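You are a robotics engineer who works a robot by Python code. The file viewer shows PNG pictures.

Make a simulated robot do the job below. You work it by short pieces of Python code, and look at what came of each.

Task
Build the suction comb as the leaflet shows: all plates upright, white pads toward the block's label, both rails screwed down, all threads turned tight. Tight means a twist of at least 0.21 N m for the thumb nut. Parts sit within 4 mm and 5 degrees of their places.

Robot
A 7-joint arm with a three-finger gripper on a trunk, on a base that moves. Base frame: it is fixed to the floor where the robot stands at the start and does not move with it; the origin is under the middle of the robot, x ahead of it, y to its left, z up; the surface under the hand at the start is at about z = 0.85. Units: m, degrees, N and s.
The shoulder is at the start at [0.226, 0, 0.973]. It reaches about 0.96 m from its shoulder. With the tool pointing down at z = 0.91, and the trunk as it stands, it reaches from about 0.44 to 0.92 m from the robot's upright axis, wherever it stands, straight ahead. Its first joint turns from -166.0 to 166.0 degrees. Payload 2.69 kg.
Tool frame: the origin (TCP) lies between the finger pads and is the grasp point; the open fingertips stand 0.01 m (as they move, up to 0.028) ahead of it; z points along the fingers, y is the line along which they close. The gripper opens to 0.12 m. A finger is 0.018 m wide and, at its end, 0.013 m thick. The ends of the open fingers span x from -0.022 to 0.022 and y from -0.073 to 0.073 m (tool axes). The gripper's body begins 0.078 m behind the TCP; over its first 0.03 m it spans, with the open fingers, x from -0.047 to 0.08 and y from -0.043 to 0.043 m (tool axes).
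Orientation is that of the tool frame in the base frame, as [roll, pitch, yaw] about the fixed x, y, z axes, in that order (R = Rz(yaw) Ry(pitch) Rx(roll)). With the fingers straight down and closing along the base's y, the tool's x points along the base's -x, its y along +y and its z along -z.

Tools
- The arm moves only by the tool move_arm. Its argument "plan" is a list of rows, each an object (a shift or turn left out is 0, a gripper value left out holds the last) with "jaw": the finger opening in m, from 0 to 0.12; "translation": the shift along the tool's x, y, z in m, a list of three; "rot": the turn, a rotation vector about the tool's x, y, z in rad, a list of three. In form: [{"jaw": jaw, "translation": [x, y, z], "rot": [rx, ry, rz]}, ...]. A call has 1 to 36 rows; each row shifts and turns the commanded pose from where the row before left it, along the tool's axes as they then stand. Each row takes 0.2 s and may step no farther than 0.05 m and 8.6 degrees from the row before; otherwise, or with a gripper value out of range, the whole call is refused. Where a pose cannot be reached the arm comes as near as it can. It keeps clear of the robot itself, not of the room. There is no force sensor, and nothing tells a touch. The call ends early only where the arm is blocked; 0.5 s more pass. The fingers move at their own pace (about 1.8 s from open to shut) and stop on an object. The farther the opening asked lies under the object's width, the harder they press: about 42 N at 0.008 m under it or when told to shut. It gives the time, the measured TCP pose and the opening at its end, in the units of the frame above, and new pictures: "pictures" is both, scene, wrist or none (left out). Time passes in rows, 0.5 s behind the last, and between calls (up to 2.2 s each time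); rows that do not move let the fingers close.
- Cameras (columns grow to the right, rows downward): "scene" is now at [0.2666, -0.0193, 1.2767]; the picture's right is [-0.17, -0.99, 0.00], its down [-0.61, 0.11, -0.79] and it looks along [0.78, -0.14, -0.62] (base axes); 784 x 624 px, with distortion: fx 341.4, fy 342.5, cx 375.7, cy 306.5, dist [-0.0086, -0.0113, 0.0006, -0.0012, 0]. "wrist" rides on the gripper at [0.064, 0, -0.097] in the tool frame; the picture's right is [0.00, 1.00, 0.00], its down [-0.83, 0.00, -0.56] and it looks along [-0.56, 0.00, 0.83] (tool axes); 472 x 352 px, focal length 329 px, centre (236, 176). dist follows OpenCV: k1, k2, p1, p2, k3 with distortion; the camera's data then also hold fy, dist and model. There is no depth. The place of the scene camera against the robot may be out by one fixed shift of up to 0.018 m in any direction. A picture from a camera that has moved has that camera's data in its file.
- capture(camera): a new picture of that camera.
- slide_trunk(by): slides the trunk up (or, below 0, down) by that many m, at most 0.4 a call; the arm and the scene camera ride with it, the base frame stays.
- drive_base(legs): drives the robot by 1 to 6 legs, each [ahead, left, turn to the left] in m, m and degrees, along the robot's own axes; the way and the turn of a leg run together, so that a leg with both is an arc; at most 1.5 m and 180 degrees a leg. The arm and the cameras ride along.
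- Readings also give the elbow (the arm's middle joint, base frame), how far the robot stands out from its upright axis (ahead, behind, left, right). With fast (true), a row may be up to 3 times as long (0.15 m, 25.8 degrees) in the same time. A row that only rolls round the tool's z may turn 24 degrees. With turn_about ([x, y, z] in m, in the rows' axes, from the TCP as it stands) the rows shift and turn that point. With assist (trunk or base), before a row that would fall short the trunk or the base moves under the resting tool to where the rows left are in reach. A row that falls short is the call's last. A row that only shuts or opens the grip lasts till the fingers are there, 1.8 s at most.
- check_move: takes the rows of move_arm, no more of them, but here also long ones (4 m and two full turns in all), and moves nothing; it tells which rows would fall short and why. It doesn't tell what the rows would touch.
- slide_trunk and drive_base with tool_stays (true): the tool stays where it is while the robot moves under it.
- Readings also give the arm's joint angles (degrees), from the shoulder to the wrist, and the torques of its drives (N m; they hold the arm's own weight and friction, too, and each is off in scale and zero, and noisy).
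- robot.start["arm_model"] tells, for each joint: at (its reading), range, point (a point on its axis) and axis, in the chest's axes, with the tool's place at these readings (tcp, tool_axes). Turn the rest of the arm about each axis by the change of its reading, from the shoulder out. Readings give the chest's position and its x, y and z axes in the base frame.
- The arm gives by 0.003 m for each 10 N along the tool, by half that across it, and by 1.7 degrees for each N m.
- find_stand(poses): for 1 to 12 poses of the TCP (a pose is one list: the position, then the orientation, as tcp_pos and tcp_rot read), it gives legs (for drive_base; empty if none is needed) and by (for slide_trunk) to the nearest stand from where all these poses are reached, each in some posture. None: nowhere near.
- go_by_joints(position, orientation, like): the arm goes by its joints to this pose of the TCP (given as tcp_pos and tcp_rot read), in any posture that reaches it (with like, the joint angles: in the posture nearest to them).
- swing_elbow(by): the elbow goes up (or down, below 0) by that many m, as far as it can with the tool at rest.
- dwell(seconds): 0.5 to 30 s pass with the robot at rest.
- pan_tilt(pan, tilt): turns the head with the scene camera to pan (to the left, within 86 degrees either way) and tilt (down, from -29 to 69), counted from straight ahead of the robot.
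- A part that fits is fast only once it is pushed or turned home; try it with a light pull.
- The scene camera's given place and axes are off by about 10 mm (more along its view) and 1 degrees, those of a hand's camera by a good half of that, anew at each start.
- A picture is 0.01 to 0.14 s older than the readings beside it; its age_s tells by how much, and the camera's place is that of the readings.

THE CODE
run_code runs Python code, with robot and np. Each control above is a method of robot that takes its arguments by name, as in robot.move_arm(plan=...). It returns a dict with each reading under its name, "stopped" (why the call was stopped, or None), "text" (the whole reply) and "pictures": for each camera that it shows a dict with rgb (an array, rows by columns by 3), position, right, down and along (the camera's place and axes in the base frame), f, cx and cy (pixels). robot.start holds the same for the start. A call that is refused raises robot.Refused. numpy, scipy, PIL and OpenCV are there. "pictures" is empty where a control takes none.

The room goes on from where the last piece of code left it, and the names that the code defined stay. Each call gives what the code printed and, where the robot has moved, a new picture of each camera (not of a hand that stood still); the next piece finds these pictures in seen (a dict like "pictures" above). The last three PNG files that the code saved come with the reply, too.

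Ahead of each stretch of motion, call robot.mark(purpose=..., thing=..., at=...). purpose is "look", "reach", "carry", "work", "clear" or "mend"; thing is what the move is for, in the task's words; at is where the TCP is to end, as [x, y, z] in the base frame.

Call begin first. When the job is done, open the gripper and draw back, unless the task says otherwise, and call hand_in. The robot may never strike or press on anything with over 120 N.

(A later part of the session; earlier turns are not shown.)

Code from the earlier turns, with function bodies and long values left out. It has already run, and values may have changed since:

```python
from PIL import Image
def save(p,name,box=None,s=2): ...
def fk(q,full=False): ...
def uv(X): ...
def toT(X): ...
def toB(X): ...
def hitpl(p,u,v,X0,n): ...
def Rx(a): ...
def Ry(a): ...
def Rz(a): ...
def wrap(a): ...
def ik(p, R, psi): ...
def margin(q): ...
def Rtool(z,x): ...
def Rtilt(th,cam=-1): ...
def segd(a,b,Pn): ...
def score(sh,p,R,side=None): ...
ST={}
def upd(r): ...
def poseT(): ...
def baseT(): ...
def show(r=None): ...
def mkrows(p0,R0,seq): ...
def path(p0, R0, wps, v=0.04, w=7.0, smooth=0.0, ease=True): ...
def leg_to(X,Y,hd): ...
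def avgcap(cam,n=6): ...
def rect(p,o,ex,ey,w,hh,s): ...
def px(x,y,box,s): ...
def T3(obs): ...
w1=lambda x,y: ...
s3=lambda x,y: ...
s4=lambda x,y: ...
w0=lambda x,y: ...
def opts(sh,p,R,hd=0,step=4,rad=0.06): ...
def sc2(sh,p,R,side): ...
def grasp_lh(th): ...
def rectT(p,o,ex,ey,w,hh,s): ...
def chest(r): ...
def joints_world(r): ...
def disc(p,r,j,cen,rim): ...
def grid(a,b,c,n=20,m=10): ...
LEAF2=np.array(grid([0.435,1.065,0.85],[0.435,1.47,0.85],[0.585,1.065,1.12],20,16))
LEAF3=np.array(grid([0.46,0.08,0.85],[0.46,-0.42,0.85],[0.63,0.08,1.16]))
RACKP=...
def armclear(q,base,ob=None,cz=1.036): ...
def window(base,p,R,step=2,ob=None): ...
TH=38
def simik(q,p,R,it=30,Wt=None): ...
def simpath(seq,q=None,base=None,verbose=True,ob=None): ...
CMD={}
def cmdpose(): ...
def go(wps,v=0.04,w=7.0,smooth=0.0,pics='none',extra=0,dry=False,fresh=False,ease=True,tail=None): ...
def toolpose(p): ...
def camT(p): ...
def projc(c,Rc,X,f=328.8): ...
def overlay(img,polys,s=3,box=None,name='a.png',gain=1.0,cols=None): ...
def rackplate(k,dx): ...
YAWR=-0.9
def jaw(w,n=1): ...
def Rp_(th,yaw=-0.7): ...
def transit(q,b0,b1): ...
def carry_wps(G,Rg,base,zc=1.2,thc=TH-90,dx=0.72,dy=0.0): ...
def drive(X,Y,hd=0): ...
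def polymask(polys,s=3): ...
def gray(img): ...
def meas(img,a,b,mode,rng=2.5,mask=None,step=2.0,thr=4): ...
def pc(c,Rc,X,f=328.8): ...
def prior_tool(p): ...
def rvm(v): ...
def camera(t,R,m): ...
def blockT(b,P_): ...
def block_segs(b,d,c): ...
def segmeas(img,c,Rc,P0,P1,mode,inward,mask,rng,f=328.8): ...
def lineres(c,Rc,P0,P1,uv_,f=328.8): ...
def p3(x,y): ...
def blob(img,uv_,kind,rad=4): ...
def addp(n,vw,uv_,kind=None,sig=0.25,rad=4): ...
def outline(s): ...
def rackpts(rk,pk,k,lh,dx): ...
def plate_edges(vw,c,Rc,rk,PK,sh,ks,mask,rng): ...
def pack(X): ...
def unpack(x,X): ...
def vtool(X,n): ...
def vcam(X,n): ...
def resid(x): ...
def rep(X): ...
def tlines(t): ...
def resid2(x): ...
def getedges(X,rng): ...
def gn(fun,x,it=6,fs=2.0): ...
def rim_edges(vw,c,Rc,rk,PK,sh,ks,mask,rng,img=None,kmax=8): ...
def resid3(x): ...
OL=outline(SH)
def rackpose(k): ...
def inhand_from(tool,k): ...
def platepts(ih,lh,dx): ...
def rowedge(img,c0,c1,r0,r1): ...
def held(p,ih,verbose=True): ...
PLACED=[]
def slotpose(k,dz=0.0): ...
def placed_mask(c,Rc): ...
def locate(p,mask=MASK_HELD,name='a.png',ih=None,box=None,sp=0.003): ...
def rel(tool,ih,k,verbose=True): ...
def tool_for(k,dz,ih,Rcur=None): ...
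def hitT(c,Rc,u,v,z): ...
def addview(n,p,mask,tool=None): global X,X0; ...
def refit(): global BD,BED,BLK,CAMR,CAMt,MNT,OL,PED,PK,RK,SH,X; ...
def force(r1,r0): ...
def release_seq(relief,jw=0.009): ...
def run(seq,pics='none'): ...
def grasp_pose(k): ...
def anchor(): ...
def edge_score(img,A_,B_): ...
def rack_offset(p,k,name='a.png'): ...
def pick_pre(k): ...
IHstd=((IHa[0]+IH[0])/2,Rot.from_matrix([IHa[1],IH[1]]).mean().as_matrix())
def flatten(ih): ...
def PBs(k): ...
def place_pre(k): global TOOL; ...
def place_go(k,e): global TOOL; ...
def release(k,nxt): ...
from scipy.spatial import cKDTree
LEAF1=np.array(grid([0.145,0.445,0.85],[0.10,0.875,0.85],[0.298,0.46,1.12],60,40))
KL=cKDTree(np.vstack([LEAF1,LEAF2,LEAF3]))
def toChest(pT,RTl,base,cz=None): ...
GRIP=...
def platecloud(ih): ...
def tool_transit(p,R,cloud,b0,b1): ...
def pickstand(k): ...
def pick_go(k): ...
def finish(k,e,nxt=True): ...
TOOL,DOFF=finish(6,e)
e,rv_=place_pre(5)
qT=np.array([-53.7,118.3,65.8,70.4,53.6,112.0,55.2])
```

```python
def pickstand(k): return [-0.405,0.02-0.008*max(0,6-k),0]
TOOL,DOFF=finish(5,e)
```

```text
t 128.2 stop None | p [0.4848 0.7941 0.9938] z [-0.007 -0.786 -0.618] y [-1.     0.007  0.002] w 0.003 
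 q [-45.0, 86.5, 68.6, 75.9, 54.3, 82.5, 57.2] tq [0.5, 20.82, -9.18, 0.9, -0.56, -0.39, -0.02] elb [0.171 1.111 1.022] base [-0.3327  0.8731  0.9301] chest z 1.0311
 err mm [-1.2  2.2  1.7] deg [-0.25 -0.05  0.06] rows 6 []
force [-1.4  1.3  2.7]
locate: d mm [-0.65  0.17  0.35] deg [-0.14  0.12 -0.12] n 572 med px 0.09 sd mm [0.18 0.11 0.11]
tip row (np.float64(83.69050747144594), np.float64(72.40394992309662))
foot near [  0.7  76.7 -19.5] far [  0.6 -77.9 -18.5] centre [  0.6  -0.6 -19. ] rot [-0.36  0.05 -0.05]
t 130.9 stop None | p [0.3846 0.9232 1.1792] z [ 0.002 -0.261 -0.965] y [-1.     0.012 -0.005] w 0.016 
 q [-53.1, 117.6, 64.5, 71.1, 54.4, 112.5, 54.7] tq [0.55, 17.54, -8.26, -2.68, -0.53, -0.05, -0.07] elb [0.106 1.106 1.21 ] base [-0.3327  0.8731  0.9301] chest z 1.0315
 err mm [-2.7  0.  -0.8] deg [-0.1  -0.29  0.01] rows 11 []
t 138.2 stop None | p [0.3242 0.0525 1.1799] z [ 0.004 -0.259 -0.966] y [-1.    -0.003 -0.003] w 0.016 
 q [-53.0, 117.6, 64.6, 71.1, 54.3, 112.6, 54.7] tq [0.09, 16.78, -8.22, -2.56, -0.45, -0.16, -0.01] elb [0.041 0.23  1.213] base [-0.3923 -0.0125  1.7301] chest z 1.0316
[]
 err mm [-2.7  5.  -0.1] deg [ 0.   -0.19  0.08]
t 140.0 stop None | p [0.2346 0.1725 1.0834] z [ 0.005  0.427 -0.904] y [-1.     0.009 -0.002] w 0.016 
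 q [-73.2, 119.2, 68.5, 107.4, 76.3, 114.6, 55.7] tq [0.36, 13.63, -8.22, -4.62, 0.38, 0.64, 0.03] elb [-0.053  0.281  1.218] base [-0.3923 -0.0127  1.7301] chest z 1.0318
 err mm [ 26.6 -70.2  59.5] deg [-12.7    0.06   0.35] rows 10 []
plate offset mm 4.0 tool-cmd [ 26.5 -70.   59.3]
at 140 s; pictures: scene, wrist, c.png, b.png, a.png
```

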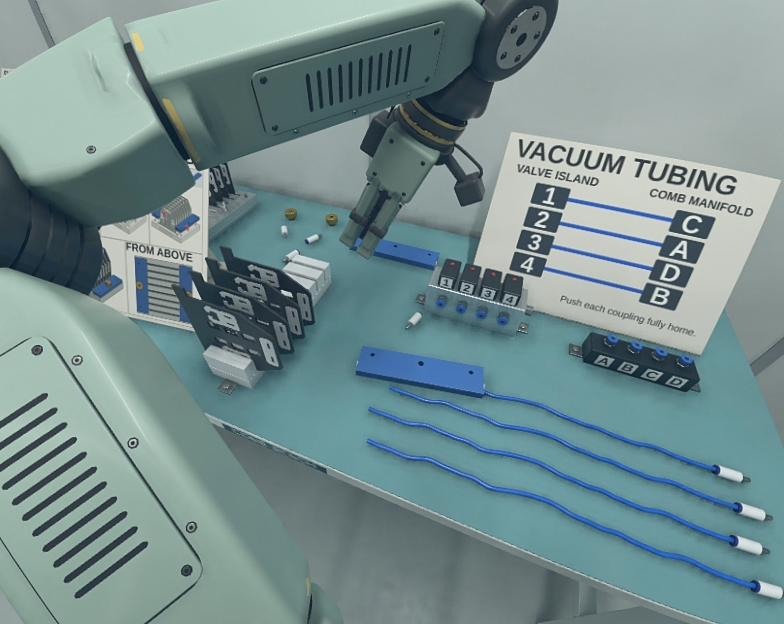

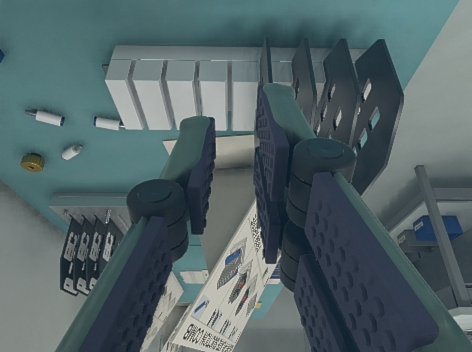

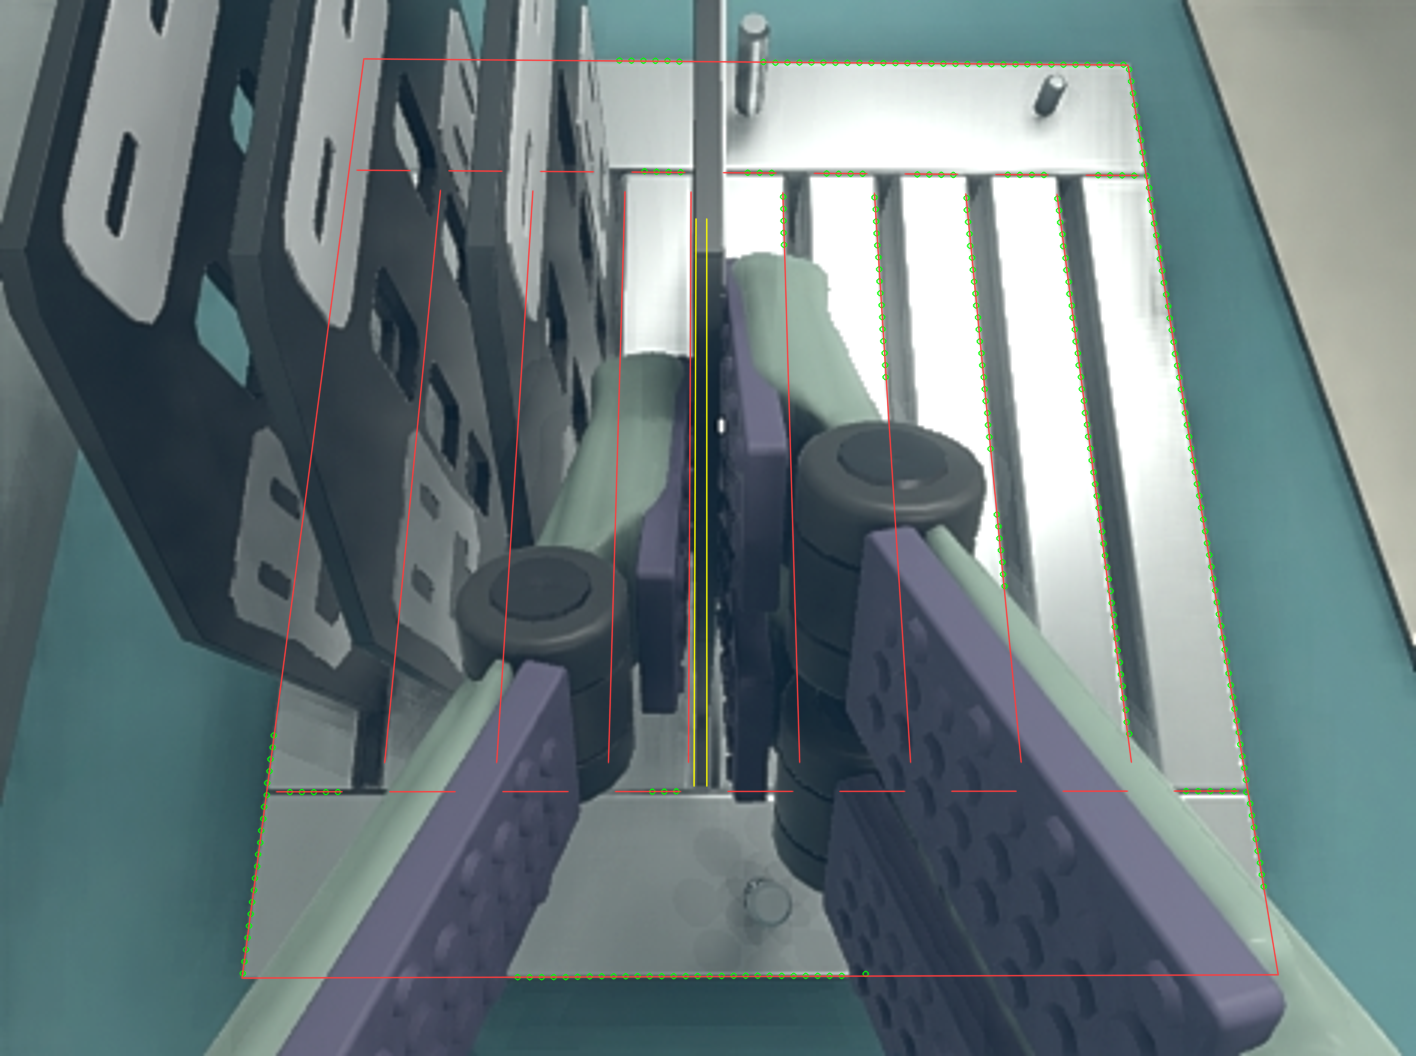

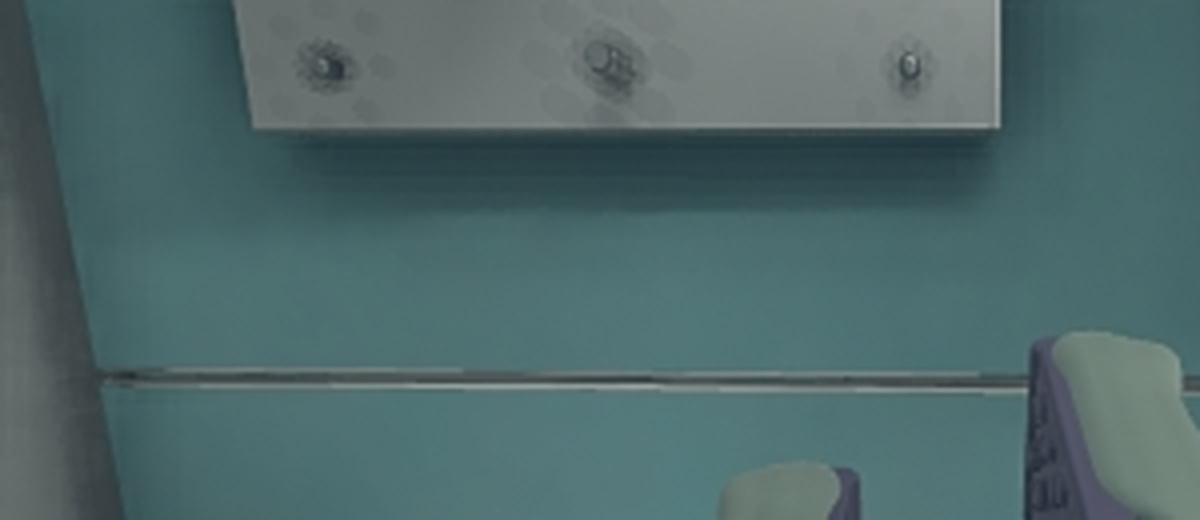

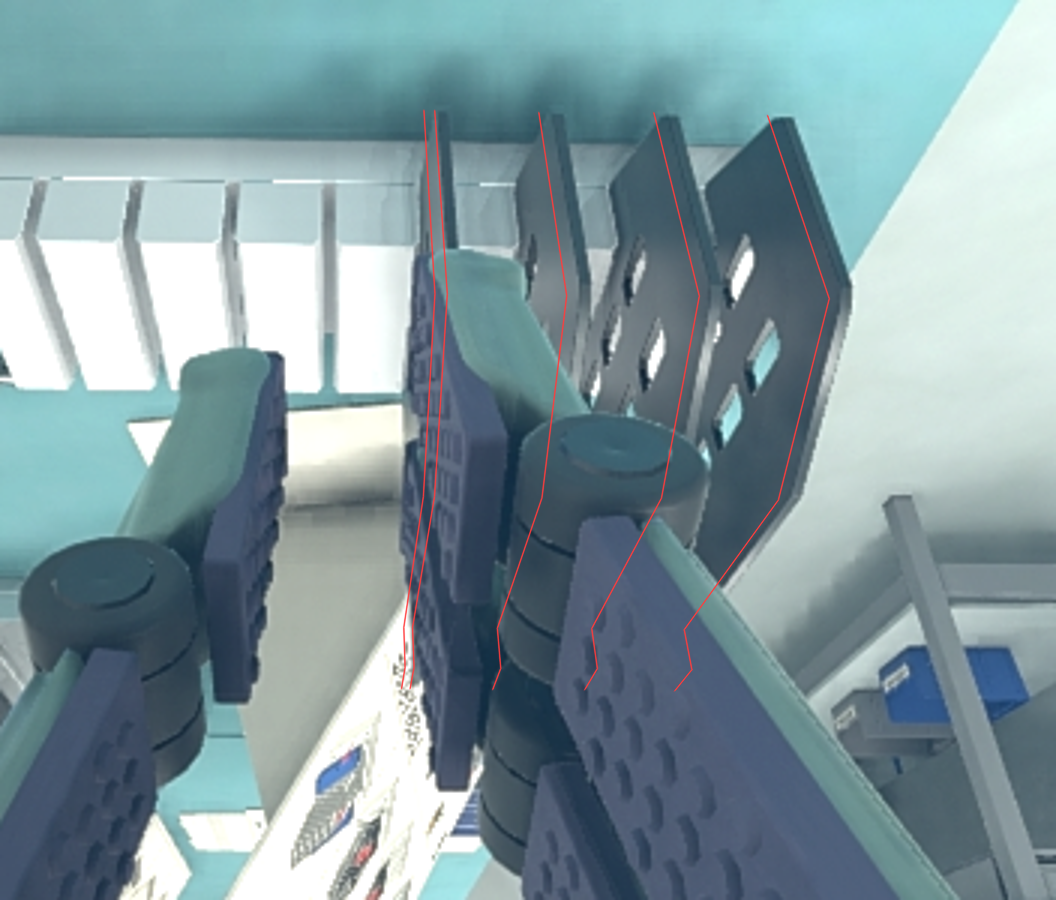

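```python
print(ST['r']['text'])
anchor();G,Rg=grasp_pose(4)
seq=path(*cmdpose(),[(G-0.075*Rg[:,2]+[0,-0.005,-0.012],Rg,0.016),(G-0.045*Rg[:,2],Rg,0.016)],0.03,6,0.8)
simpath(seq);print(robot.check_move(plan=mkrows(*cmdpose(),seq))['text'])
```

```text
time: 140.0
tcp_pos: [0.6043, -0.1497, 1.0834]
tcp_rot: [-179.9, 25.3, -143.6]
width: 0.016
joint angles: [-73.2, 119.2, 68.5, 107.4, 76.3, 114.6, 55.7]
joint torques: [0.36, 13.63, -8.22, -4.62, 0.38, 0.64, 0.03]
elbow: [0.5187, 0.1455, 1.2176]
out of reach, approached as far as the arm can: row 7 (row 7: the arm would meet the robot's body; short by 0.019 m and 4.0 degrees)
joints allow a turn about the tool's z of: [110.0, 0.0]
trunk travel left (down, up): [-0.609, 0.004]
robot x, y, heading: [0.08, 0.2407, -51.4]
stands out: [0.677, 0.306, 0.363, 0.306]
chest position: [0.1594, 0.1395, 1.0318]
chest axes: [[0.624, -0.7815, -0.0001], [0.7815, 0.624, 0.0], [0.0001, -0.0001, 1.0]]
head pan, tilt: [19.9, 45.0]
0 [0.23  0.181 1.075] [-74. 119.  70. 109.  78. 114.  56.] err 0.0000 E [-0.058  0.284  1.222] [0.221 0.198 0.215 0.247]
1 [0.221 0.197 1.059] [-76. 119.  72. 113.  82. 113.  55.] err 0.0000 E [-0.068  0.289  1.221] [0.225 0.203 0.21  0.225]
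2 [0.213 0.213 1.043] [-78. 119.  74. 117.  86. 113.  55.] err 0.0000 E [-0.078  0.293  1.218] [0.229 0.209 0.203 0.203]
3 [0.208 0.232 1.029] [-80. 118.  75. 119.  89. 111.  56.] err 0.0000 E [-0.087  0.299  1.214] [0.231 0.213 0.194 0.18 ]
4 [0.208 0.243 1.024] [-81. 117.  76. 119.  91. 111.  57.] err 0.0000 E [-0.092  0.302  1.209] [0.232 0.214 0.188 0.17 ]
would fall short: row 1, 2 (row 1: the arm would meet the robot's body; short by 0.011 m and 2.0 degrees; another posture of the arm reaches the last pose; with assist the robot looks for a place from which the rows are in reach)
at 140 s; pictures: scene, wrist
```

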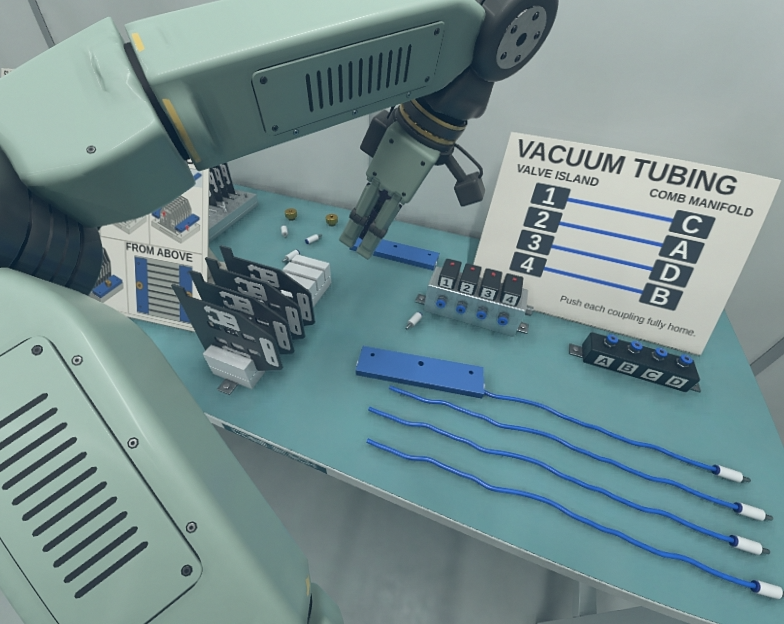

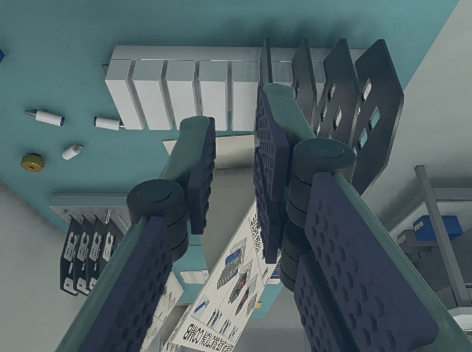

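```python
p0,R0=cmdpose()
def probe(name,wps):
    seq=path(p0,R0,wps,0.02,4,0.0,False);q,_,me=simpath(seq,verbose=False)
    t=robot.check_move(plan=mkrows(p0,R0,seq))['text'];print(name,len(seq),q.round(0),'|',t[:170])
probe('down',[(p0+[0,0,-0.06],R0)])
probe('left',[(p0+[0,0.06,0],R0)])
probe('back',[(p0+[-0.04,0,0],R0)])
probe('fwd+left',[(p0+[0.06,0.06,0],R0)])
probe('untilt',[(p0,Rp_(10))])
probe('untilt back',[(p0+[-0.05,0,-0.03],Rp_(10))])
probe('tilt fwd',[(p0+[0.06,0,0],Rp_(32))])
probe('down then G',[(p0+[0,0.02,-0.06],R0),(G-0.045*Rg[:,2]+[0,-0.015,-0.025],Rg),(G,Rg)])
probe('down left',[(p0+[0,0.06,-0.06],R0)])
```

```text
down 4 [-73. 115.  74. 113.  80. 110.  52.] | every row is in reach
left 3 [-77. 117.  69. 104.  81. 114.  65.] | would fall short: row 1 (row 1: the arm would meet the robot's body; short by 0.009 m and 0.0 degrees; another posture of the arm reaches the last pose; with assist the r
back 3 [-78. 119.  64. 113.  73. 115.  54.] | would fall short: row 1, 2, 3 (row 1: the arm would meet the robot's body; short by 0.011 m and 0.0 degrees; another posture of the arm reaches the last pose; with assist
fwd+left 5 [-68. 118.  76.  92.  85. 112.  68.] | every row is in reach
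untilt 4 [-75. 114.  65. 101.  69. 113.  59.] | every row is in reach
untilt back 4 [-82. 110.  62. 113.  68. 112.  55.] | every row is in reach
tilt fwd 4 [-62. 122.  78.  98.  84. 114.  59.] | every row is in reach
down then G 9 [-83. 115.  81. 120.  96. 107.  58.] | every row is in reach
down left 5 [-78. 113.  74. 110.  85. 109.  61.] | every row is in reach
at 140 s; pictures: scene, wrist
```

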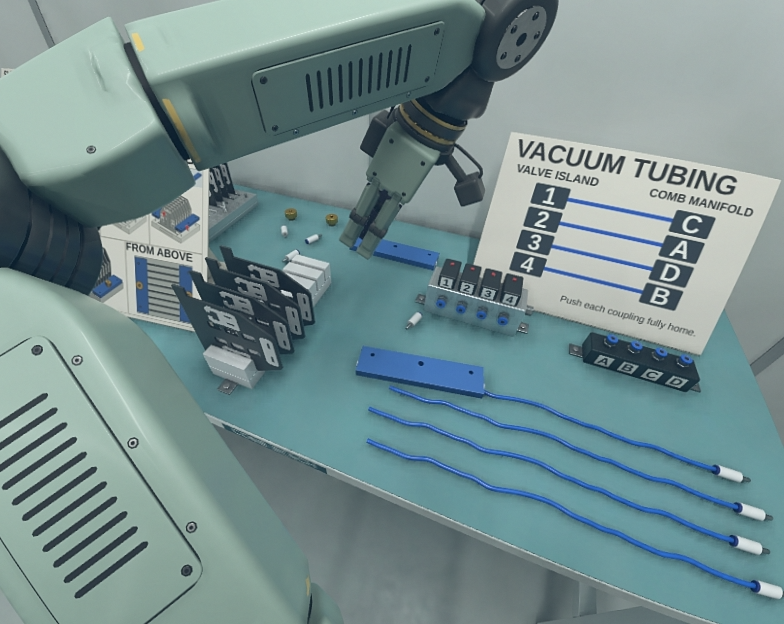

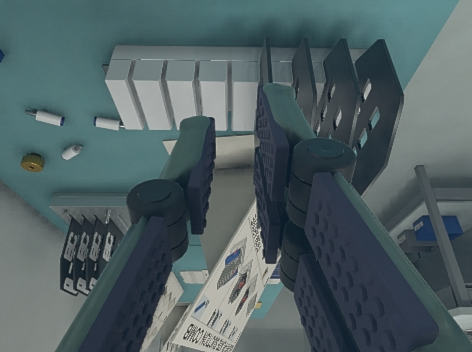

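```python
def carry_wps(G,Rg,base,zc=1.2,thc=TH-90,dx=0.72,dy=0.0,var=0):
    Xc=base[0]+dx
    if var==0: w=[(G+[0,0,0.03],Rg),(G+[0,-0.003,0.068],Rp_(TH-4,YAWR)),(np.array([G[0]+0.3*(Xc-G[0]),G[1]-0.05,1.125]),Rp_(TH-30))]
    if var==1: w=[(G+[0,0,0.024],Rg),(G+[0,-0.002,0.085],Rp_(TH-16,YAWR)),(np.array([G[0]+0.3*(Xc-G[0]),G[1]-0.05,1.135]),Rp_(TH-38))]
    if var==2: w=[(G+[0,0,0.024],Rg),(G+[0,-0.025,0.095],Rp_(TH-24,YAWR)),(np.array([G[0]+0.3*(Xc-G[0]),G[1]-0.07,1.135]),Rp_(TH-42))]
    return w+[(np.array([Xc,base[1]+dy,zc]),Rp_(thc))]
app=path(p0,R0,[(G-0.07*Rg[:,2]+[0.005,-0.02,-0.022],Rp_(34,YAWR),0.016),(G-0.04*Rg[:,2]+[0,-0.008,-0.008],Rg,0.016)],0.03,6,0.8)
simpath(app)
app2=app+path(app[-1][0],Rg,[(G,Rg)],0.02,7)
for var in (0,1,2):
    s=app2+path(G,Rg,carry_wps(G,Rg,baseT(),1.21,-35,0.335-baseT()[0],0.05,var),0.03,7,0.6)
    print(var,len(app2),len(s),robot.check_move(plan=mkrows(p0,R0,s))['text'][:200])
```

```text
0 [0.231 0.179 1.072] [-73. 119.  70. 109.  78. 114.  55.] err 0.0000 E [-0.057  0.285  1.221] [0.219 0.196 0.212 0.245]
1 [0.223 0.191 1.05 ] [-75. 118.  72. 113.  81. 113.  54.] err 0.0000 E [-0.065  0.291  1.215] [0.22  0.197 0.204 0.221]
2 [0.216 0.205 1.03 ] [-77. 117.  74. 117.  85. 112.  54.] err 0.0000 E [-0.073  0.297  1.21 ] [0.221 0.2   0.194 0.196]
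3 [0.21  0.225 1.016] [-79. 117.  76. 119.  89. 111.  54.] err 0.0000 E [-0.083  0.301  1.207] [0.224 0.205 0.185 0.173]
4 [0.208 0.238 1.012] [-80. 117.  77. 120.  91. 110.  55.] err 0.0000 E [-0.088  0.303  1.206] [0.227 0.209 0.181 0.163]
0 9 24 every row is in reach
1 9 24 every row is in reach
2 9 24 every row is in reach
at 140 s; pictures: scene, wrist
```

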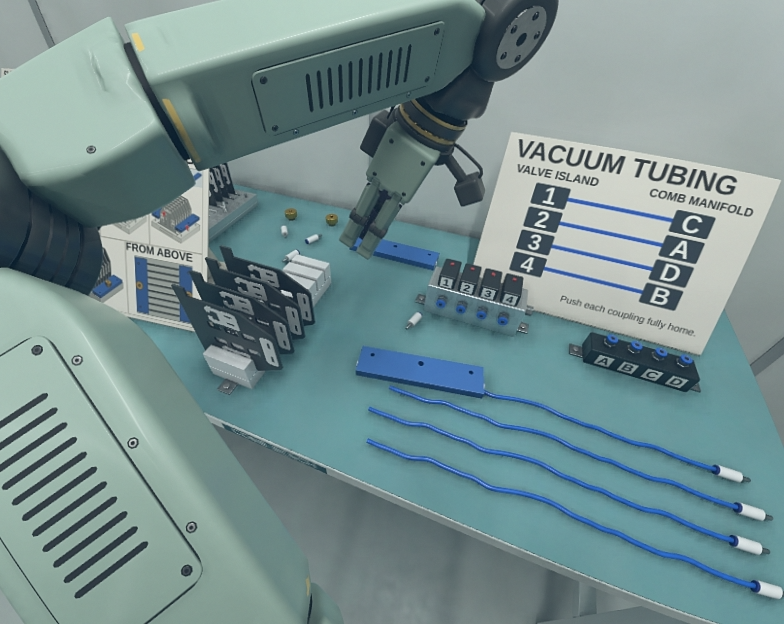

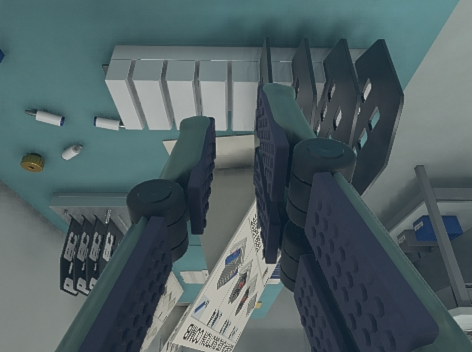

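```python
_run=run
def reach_ok(seq,start=None):
    t=robot.check_move(plan=mkrows(*(start or cmdpose()),seq))['text'];ok=t.startswith('every row is in reach')
    if not ok: print(t[:250])
    return ok
def run(seq,pics='none'):
    assert reach_ok(seq)
    r=_run(seq,pics)
    assert 'out of reach' not in r['text'] and r['stopped'] is None,r['text']
    return r
robot.mark(purpose="reach", thing="plate", at=[float(x) for x in toB(G)])
run(app)
p=avgcap('wrist');TOOL,DOFF=rack_offset(p,4)
```

```text
t 141.4 stop None | p [0.2089 0.2394 1.0112] z [ 0.007  0.613 -0.79 ] y [-1.     0.015  0.003] w 0.016 
 q [-80.1, 114.3, 76.0, 120.3, 92.4, 112.6, 55.5] tq [0.27, 13.21, -8.77, -3.63, 0.64, 0.68, 0.0] elb [-0.083  0.31   1.185] base [-0.3923 -0.0127  1.7301] chest z 1.0308
 err mm [ 0.9  1.6 -0.8] deg [-0.2   0.16  0.03] rows 5 []
plate offset mm 0.4 tool-cmd [ 1.2  1.6 -1.2]
at 141 s; pictures: scene, wrist, a.png
```

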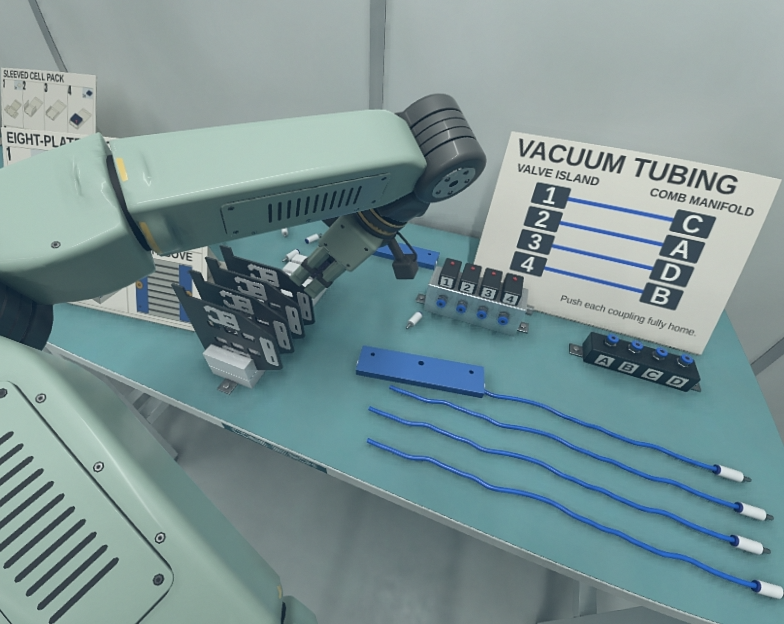

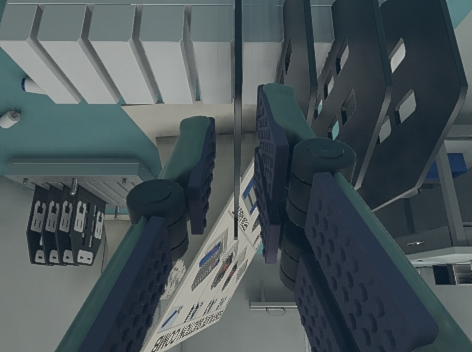

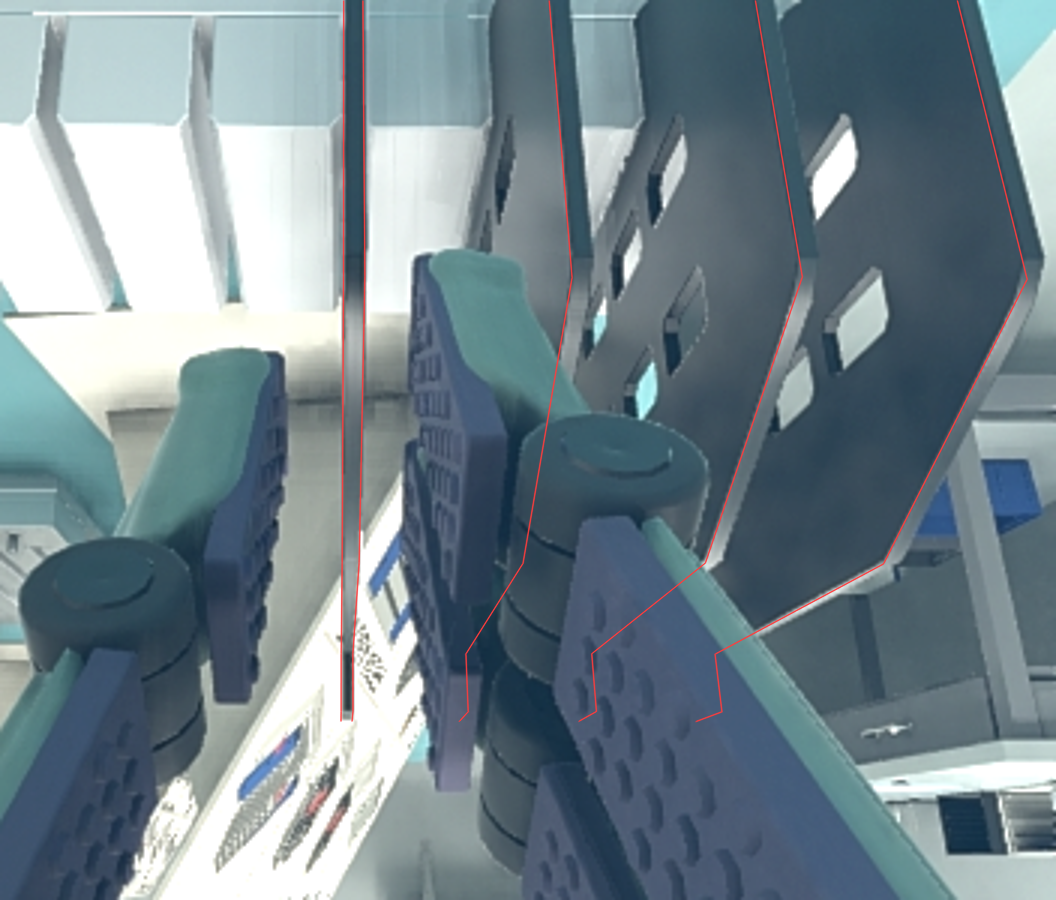

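```python
def pick_go(k):
    G,Rg=grasp_pose(k);Gc=G+[DOFF,0,0]-(TOOL[0]-CMD['p'])
    dx=0.335-baseT()[0]
    seq=path(*cmdpose(),[(Gc,Rg,0.016)],0.02,7);seq+=[(Gc,Rg,0.016),(Gc,Rg,0.0)]
    for var in (0,1,2):
        seq2=path(Gc,Rg,carry_wps(Gc,Rg,baseT(),1.21,-35,dx,0.05,var),0.03,7,0.7)
        if reach_ok(seq+seq2): break
    else: raise RuntimeError('no lift')
    q,mc,me=simpath(seq+seq2,verbose=False);tr=transit(q,baseT(),PBs(k));tt=tool_transit(*seq2[-1][:2],np.vstack([GRIP,platecloud(IHstd)]),baseT(),PBs(k))
    print('transit',var,tr,tt,mc,me,q.round(0));assert tr.min()>0.045 and tt>0.045 and me<0.001
    r=run(seq);assert 0.0015<r['width']<0.005
    p=avgcap('wrist');ih=flatten(inhand_from(prior_tool(p),k));print('TCP in plate',-ih[1].T@ih[0])
    robot.mark(purpose="carry", thing="plate", at=[float(x) for x in toB(tool_for(k,-0.0197,ih)[0])])
    r=run(seq2);assert 0.0015<r['width']<0.005
    p=avgcap('wrist');ST['carry']=p;ST['ih0']=ih;ih=held(p,ih)
    tr=transit(ST['q'],baseT(),PBs(k));print('actual transit',tr);assert tr.min()>0.045
    return ih
IH=pick_go(4)
e,rv_=place_pre(4)
```

```text
transit 0 [0.1098 0.0825 0.0971 0.1932] 0.07198467130236054 0.12829363056739543 8.765380951623601e-06 [-52. 114.  62.  63.  44. 109.  55.]
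t 143.3 stop None | p [0.2112 0.2705 0.9901] z [ 0.003  0.612 -0.791] y [-1.     0.013  0.006] w 0.003 
 q [-82.6, 112.4, 79.0, 119.9, 96.5, 109.6, 58.6] tq [0.79, 14.34, -9.06, -3.88, 0.87, 0.55, 0.03] elb [-0.096  0.319  1.173] base [-0.3923 -0.0127  1.7301] chest z 1.0308
 err mm [3.6 1.7 0.4] deg [-0.29  0.32  0.15] rows 5 []
TCP in plate [-0.0004  0.0553  0.1328]
t 146.8 stop None | p [0.3374 0.0385 1.2126] z [-0.01  -0.576 -0.817] y [-1.     0.016  0.001] w 0.003 
 q [-51.8, 113.4, 61.2, 62.7, 43.8, 109.2, 55.5] tq [0.26, 18.34, -8.42, -1.55, -0.88, -0.64, -0.01] elb [0.055 0.237 1.191] base [-0.3923 -0.0127  1.7301] chest z 1.0343
 err mm [2.4 1.2 2.6] deg [-0.2   0.08 -0.23] rows 15 []
held: d mm [0.08 0.7  0.31] deg [ 0.19  0.06 -0.13] rows 266.2 89.8 res [-0.1 -0.1] n [77, 19, 19] rms [np.float64(0.26), np.float64(0.19), np.float64(0.19)]
actual transit [0.1087 0.0815 0.0956 0.1919]
t 153.7 stop None | p [0.4034 0.86   1.2114] z [-0.021 -0.577 -0.816] y [-0.999  0.034  0.001] w 0.003 
 q [-51.7, 113.4, 61.3, 62.6, 43.9, 109.2, 55.6] tq [0.28, 19.1, -8.16, -1.75, -0.95, -0.42, -0.01] elb [0.122 1.061 1.192] base [-0.3236  0.8153  0.9301] chest z 1.034
[]
 err mm [-0.9  4.8  1.4] deg [-0.3   0.09 -0.43]
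locate: d mm [-0.72  0.54 -0.19] deg [-0.08  0.09 -0.03] n 264 med px 0.17 sd mm [0.68 0.6  0.44]
t 155.9 stop None | p [0.4571 0.7936 1.0252] z [-0.005 -0.79  -0.613] y [-1.     0.006  0.001] w 0.003 
 q [-52.7, 88.5, 68.1, 80.5, 49.6, 84.9, 57.8] tq [0.1, 20.06, -10.84, 0.95, -1.32, -0.68, -0.06] elb [0.139 1.091 1.044] base [-0.3236  0.8156  0.9301] chest z 1.0382
 err mm [-2.8  0.6  0.4] deg [ 0.31 -0.01 -0.15] rows 8 []
locate: d mm [-0.85 -0.1  -0.01] deg [-0.04  0.12 -0.1 ] n 314 med px 0.09 sd mm [0.31 0.21 0.14]
tip row (np.float64(87.6742049374562), np.float64(78.5194207818946))
foot near [-2.3 77.8 10.5] far [ -3.  -76.8   9.6] centre [-2.7  0.5 10. ] rot [ 0.32  0.04 -0.27]
at 156 s; pictures: scene, wrist, a.png
```

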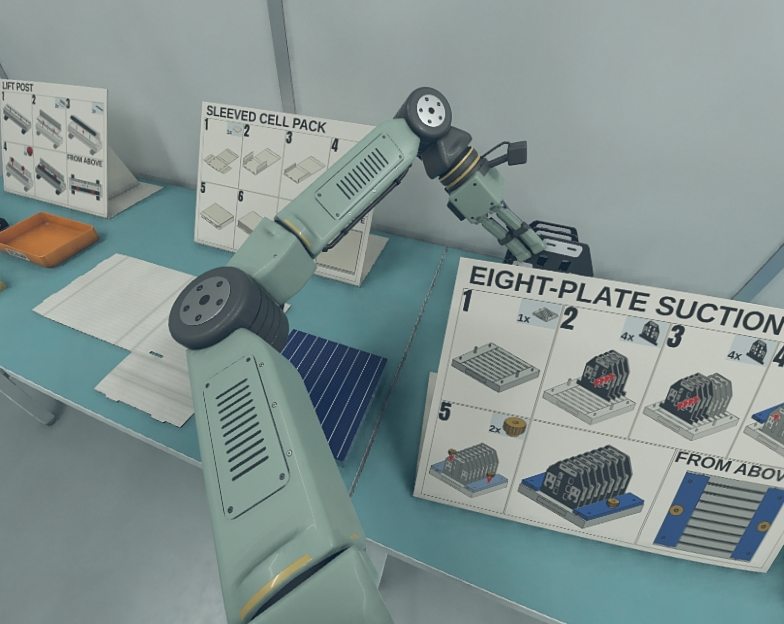

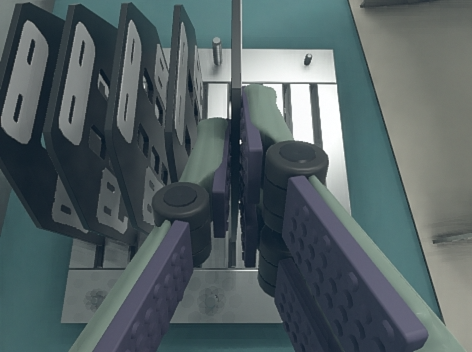

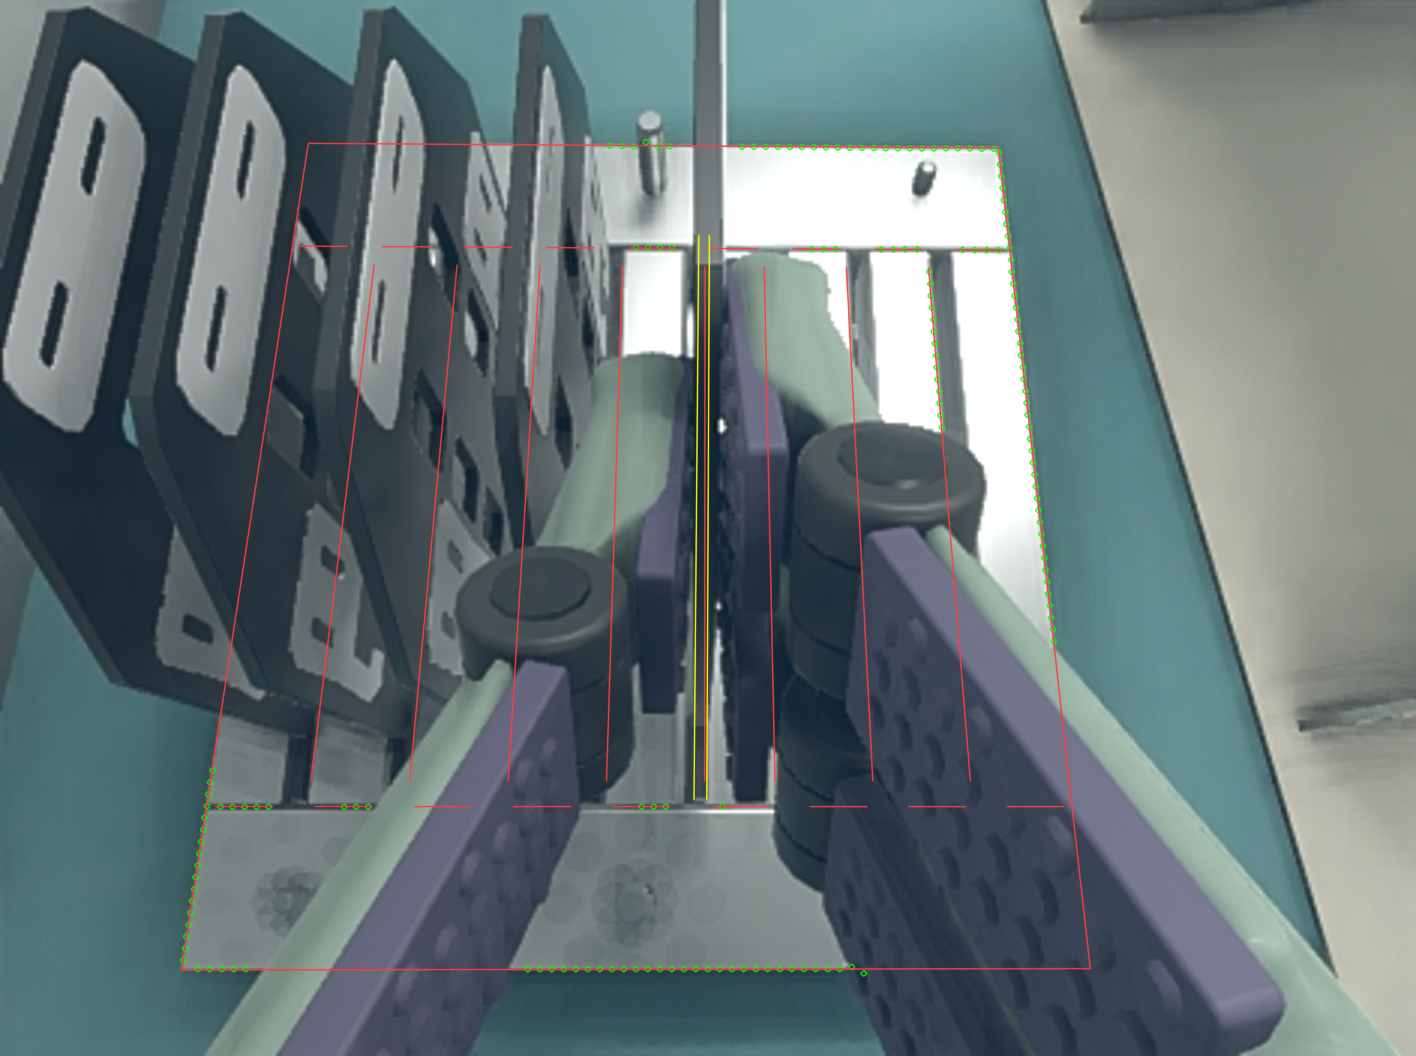

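```python
e2,_=place_go(4,e)
def shoulder(b): return np.array([b[0]+0.2245*np.cos(np.radians(b[2])),b[1]+0.2245*np.sin(np.radians(b[2]))])
def stand(sx,sy,hd): return [sx-0.2245*np.cos(np.radians(hd)),sy-0.2245*np.sin(np.radians(hd)),hd]
def arc(b0,b1,n=50):
    b0=np.array(b0,float);b1=np.array(b1,float);th=np.radians(b1[2]-b0[2]);d=np.r_[b1[:2]-b0[:2],0];out=[]
    for t in np.linspace(0,1,n):
        v=d*t if abs(th)<1e-4 else Rz((t-1)*th/2)@d*np.sin(t*th/2)/np.sin(th/2)
        out.append([b0[0]+v[0],b0[1]+v[1],b0[2]+t*np.degrees(th)])
    return out
def transit(q,b0,b1): return np.min([armclear(q,b)[0] for b in arc(b0,b1)],0)
def tool_transit(p,R,cloud,b0,b1):
    P_=cloud@R.T+p-[b0[0],b0[1],0]
    return min(KL.query(P_@Rz(np.radians(b[2]-b0[2])).T+[b[0],b[1],0])[0].min() for b in arc(b0,b1,70))
def pickstand(k): return stand(-0.175,0.0,25)
def PBs(k): return stand(-0.11,0.84,25)
def release_seq(relief,nxt,jw=0.009,z=1.185):
    p0,R0=cmdpose();p1=p0+[0,0,relief];b=baseT();D=Rz(np.radians(b[2]-nxt[2]));s=shoulder(nxt)
    pe=D@(np.array([s[0]+0.50,s[1]+0.07,z])-[nxt[0],nxt[1],0])+[b[0],b[1],0]
    seq=[(p1,R0,None),(p1,R0,jw)]
    seq+=path(p1,R0,[(p1-0.04*R0[:,2]+[0,0,0.01],R0,jw),(p1+[-0.005,0.03,0.08],Rp_(-42),jw),(pe,D@Rp_(-15),0.016)],0.035,7,0.7)
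    for i in range(2,5): seq[i]=(seq[i][0],seq[i][1],jw)
    return seq
seq=release_seq(0.002,pickstand(3),z=1.195);q,mc,me=simpath(seq);print(transit(q,baseT(),pickstand(3)),tool_transit(*seq[-1][:2],GRIP,baseT(),pickstand(3)),reach_ok(seq))
```

```text
t 157.3 stop None | p [0.4613 0.7941 0.9964] z [-0.007 -0.792 -0.61 ] y [-1.     0.005  0.004] w 0.003 
 q [-53.0, 85.9, 69.7, 81.0, 51.2, 83.7, 59.3] tq [0.15, 19.08, -10.28, 1.49, -0.94, -0.83, 0.11] elb [0.141 1.094 1.023] base [-0.3237  0.8156  0.9301] chest z 1.0382
 err mm [-0.8  1.7  4.1] deg [ 0.11  0.17 -0.09] rows 6 []
force [0.3 0.4 1.7]
locate: d mm [-0.18 -0.55  0.03] deg [ 0.01  0.14 -0.11] n 428 med px 0.09 sd mm [0.23 0.15 0.11]
tip row (np.float64(87.66845007947089), np.float64(68.72803287743027))
foot near [  0.8  77.5 -18.5] far [  0.2 -77.1 -18.8] centre [  0.5   0.2 -18.7] rot [ 0.13  0.33 -0.22]
0 [0.462 0.792 0.994] [-53.  86.  70.  81.  51.  84.  60.] err 0.0000 E [0.139 1.091 1.021] [0.118 0.149 0.093 0.088]
1 [0.462 0.792 0.994] [-53.  86.  70.  81.  51.  84.  60.] err 0.0000 E [0.139 1.091 1.021] [0.118 0.149 0.093 0.088]
2 [0.462 0.804 1.006] [-53.  87.  69.  80.  50.  85.  60.] err 0.0000 E [0.137 1.093 1.028] [0.121 0.151 0.091 0.086]
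3 [0.461 0.82  1.032] [-53.  90.  67.  77.  49.  89.  60.] err 0.0000 E [0.137 1.093 1.048] [0.125 0.153 0.1   0.095]
4 [0.458 0.822 1.06 ] [-52.  95.  67.  75.  50.  92.  58.] err 0.0000 E [0.142 1.085 1.081] [0.128 0.149 0.113 0.123]
5 [0.451 0.809 1.084] [-50. 100.  67.  74.  50.  95.  57.] err 0.0000 E [0.148 1.072 1.111] [0.127 0.139 0.105 0.16 ]
6 [0.439 0.786 1.105] [-47. 104.  67.  74.  50.  97.  57.] err 0.0000 E [0.156 1.056 1.135] [0.123 0.124 0.097 0.176]
7 [0.427 0.763 1.125] [-44. 108.  67.  73.  50. 100.  57.] err 0.0000 E [0.163 1.036 1.158] [0.116 0.108 0.093 0.183]
8 [0.415 0.739 1.145] [-40. 112.  67.  72.  51. 103.  58.] err 0.0000 E [0.17  1.013 1.181] [0.106 0.091 0.091 0.193]
9 [0.404 0.715 1.165] [-36. 115.  68.  70.  51. 107.  59.] err 0.0000 E [0.175 0.986 1.202] [0.097 0.078 0.092 0.203]
10 [0.392 0.691 1.185] [-31. 119.  69.  67.  51. 111.  60.] err 0.0000 E [0.179 0.956 1.223] [0.094 0.071 0.095 0.215]
11 [0.386 0.679 1.195] [-29. 121.  69.  65.  52. 113.  61.] err 0.0000 E [0.18  0.939 1.232] [0.094 0.07  0.097 0.222]
[0.0941 0.0658 0.0951 0.1906] 0.04575367651829487 True
at 157 s; pictures: scene, wrist, a.png
```

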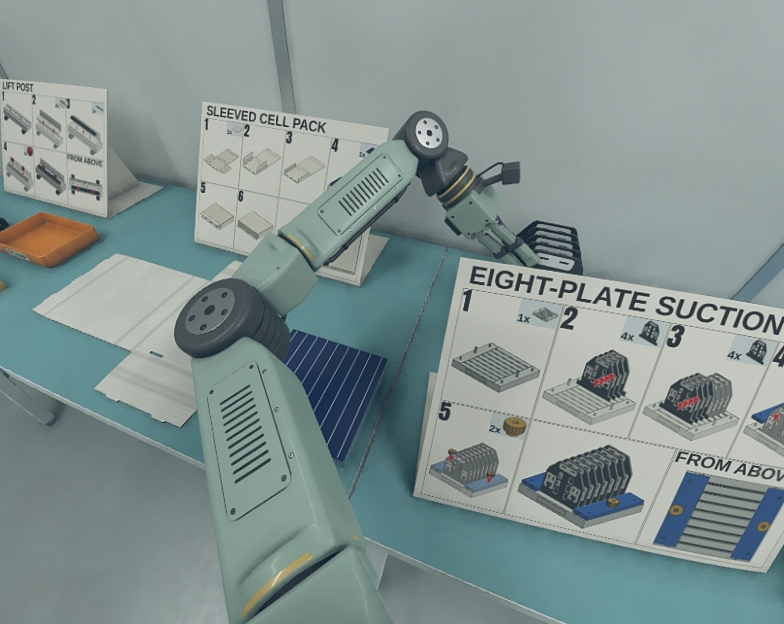

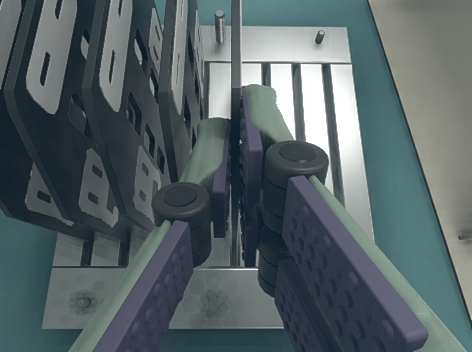

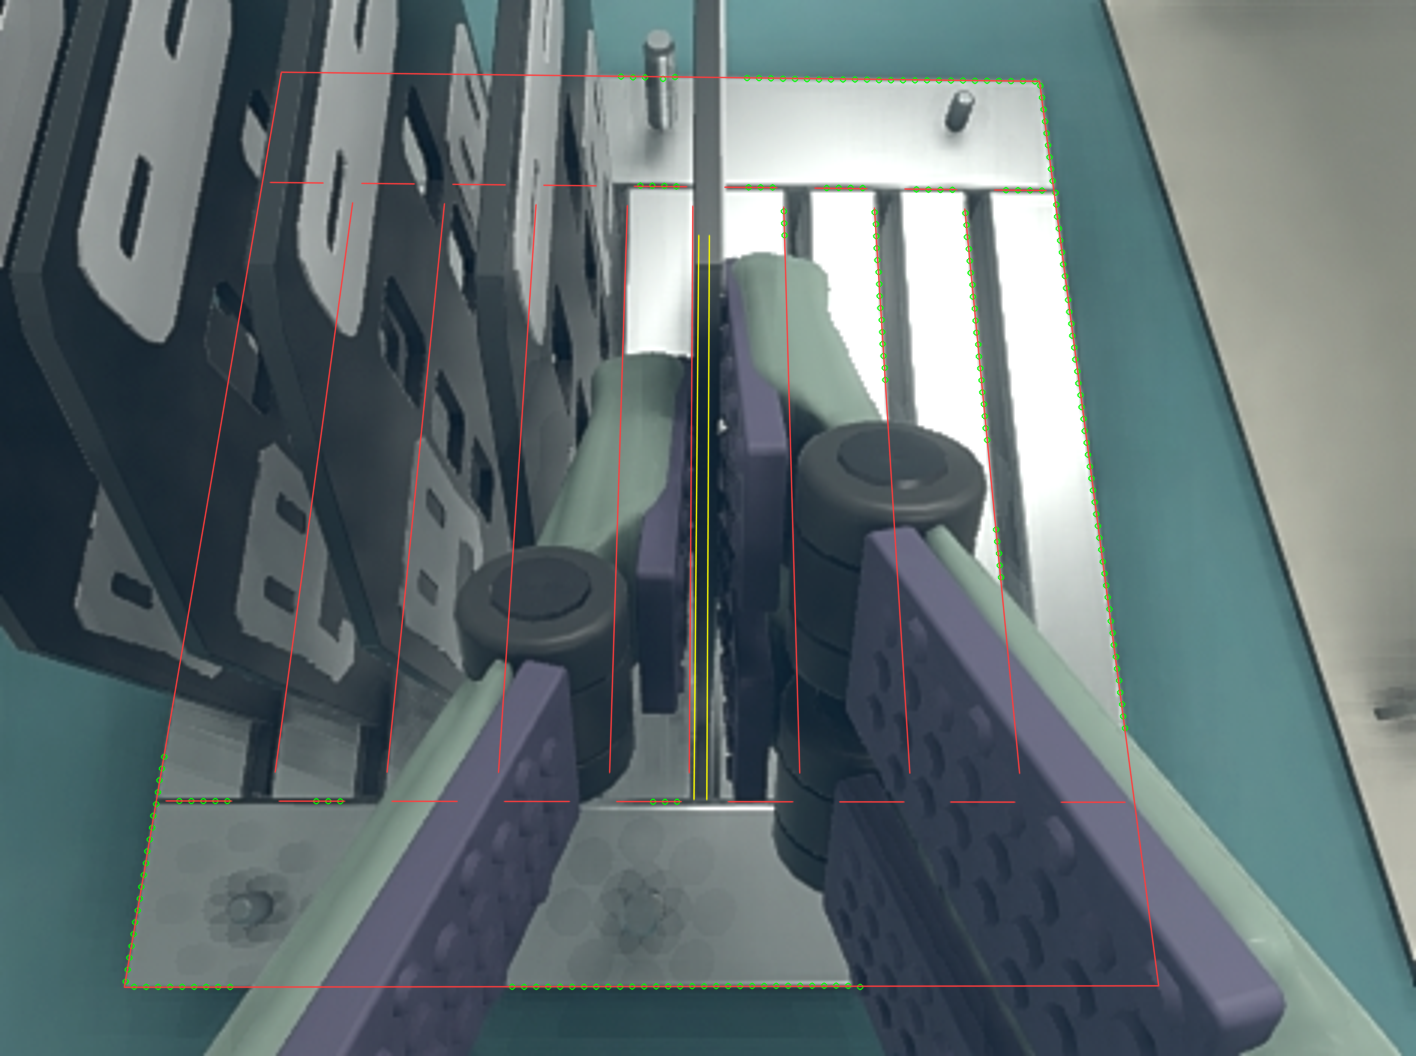

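```python
def release(k,nxt,z=1.185):
    seq=release_seq(0.002,nxt,z=z);q,mc,me=simpath(seq,verbose=False);assert transit(q,baseT(),nxt).min()>0.045 and tool_transit(*seq[-1][:2],GRIP,baseT(),nxt)>0.04
    robot.mark(purpose="clear", thing="plate", at=[float(x) for x in toB(seq[-1][0])])
    run(seq);PLACED.append(k);p=avgcap('wrist');ST['aft']=p;save(p,'b.png',(0,0,300,130),4)
    assert transit(ST['q'],baseT(),nxt).min()>0.045
def pick_pre(k):
    G,Rg=grasp_pose(k)
    robot.mark(purpose="reach", thing="plate", at=[float(x) for x in toB(G)])
    drive(*pickstand(k));anchor()
    run(path(*cmdpose(),[(G-0.07*Rg[:,2]+[0.0,-0.02,-0.015],Rp_(34,YAWR),0.016),(G-0.04*Rg[:,2]+[0,-0.008,-0.006],Rg,0.016)],0.035,7,0.8))
    p=avgcap('wrist');ST['pre']=p;return rack_offset(p,k)
release(4,pickstand(3),1.195)
TOOL,DOFF=pick_pre(3)
```

```text
t 160.9 stop None | p [0.3868 0.6778 1.1924] z [-0.11  -0.231 -0.967] y [-0.908  0.418  0.003] w 0.0159 
 q [-28.0, 120.3, 69.0, 65.5, 52.9, 112.8, 59.8] tq [-0.2, 17.06, -7.86, -2.45, -0.4, -0.18, -0.05] elb [0.185 0.94  1.234] base [-0.3236  0.8156  0.9301] chest z 1.0382
 err mm [ 0.9 -1.5 -2.6] deg [0.26 0.09 0.05] rows 12 []
t 168.1 stop None | p [0.3327 0.0872 1.1918] z [-0.002 -0.257 -0.966] y [-1.    -0.005  0.003] w 0.0159 
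 q [-28.0, 120.3, 69.0, 65.5, 52.9, 112.8, 59.8] tq [0.13, 17.29, -7.8, -2.64, -0.45, -0.06, -0.01] elb [0.038 0.24  1.232] base [-0.371  -0.0827 26.0301] chest z 1.0379
[]
 err mm [ 3.4 -7.6 -3.2] deg [ 0.1   0.19 -0.05]
t 170.5 stop None | p [0.1749 0.2398 1.0161] z [ 0.006  0.614 -0.789] y [-1.     0.013  0.003] w 0.0159 
 q [-59.7, 119.7, 75.1, 126.3, 86.5, 108.8, 51.3] tq [0.07, 11.66, -8.25, -4.43, 0.58, 0.77, 0.02] elb [-0.109  0.317  1.222] base [-0.3711 -0.0828 26.0301] chest z 1.038
 err mm [-1.1  1.4  2.1] deg [-0.1   0.16  0.13] rows 10 []
plate offset mm -0.1 tool-cmd [-0.5  1.8  2.7]
at 171 s; pictures: scene, wrist, b.png, a.png
```

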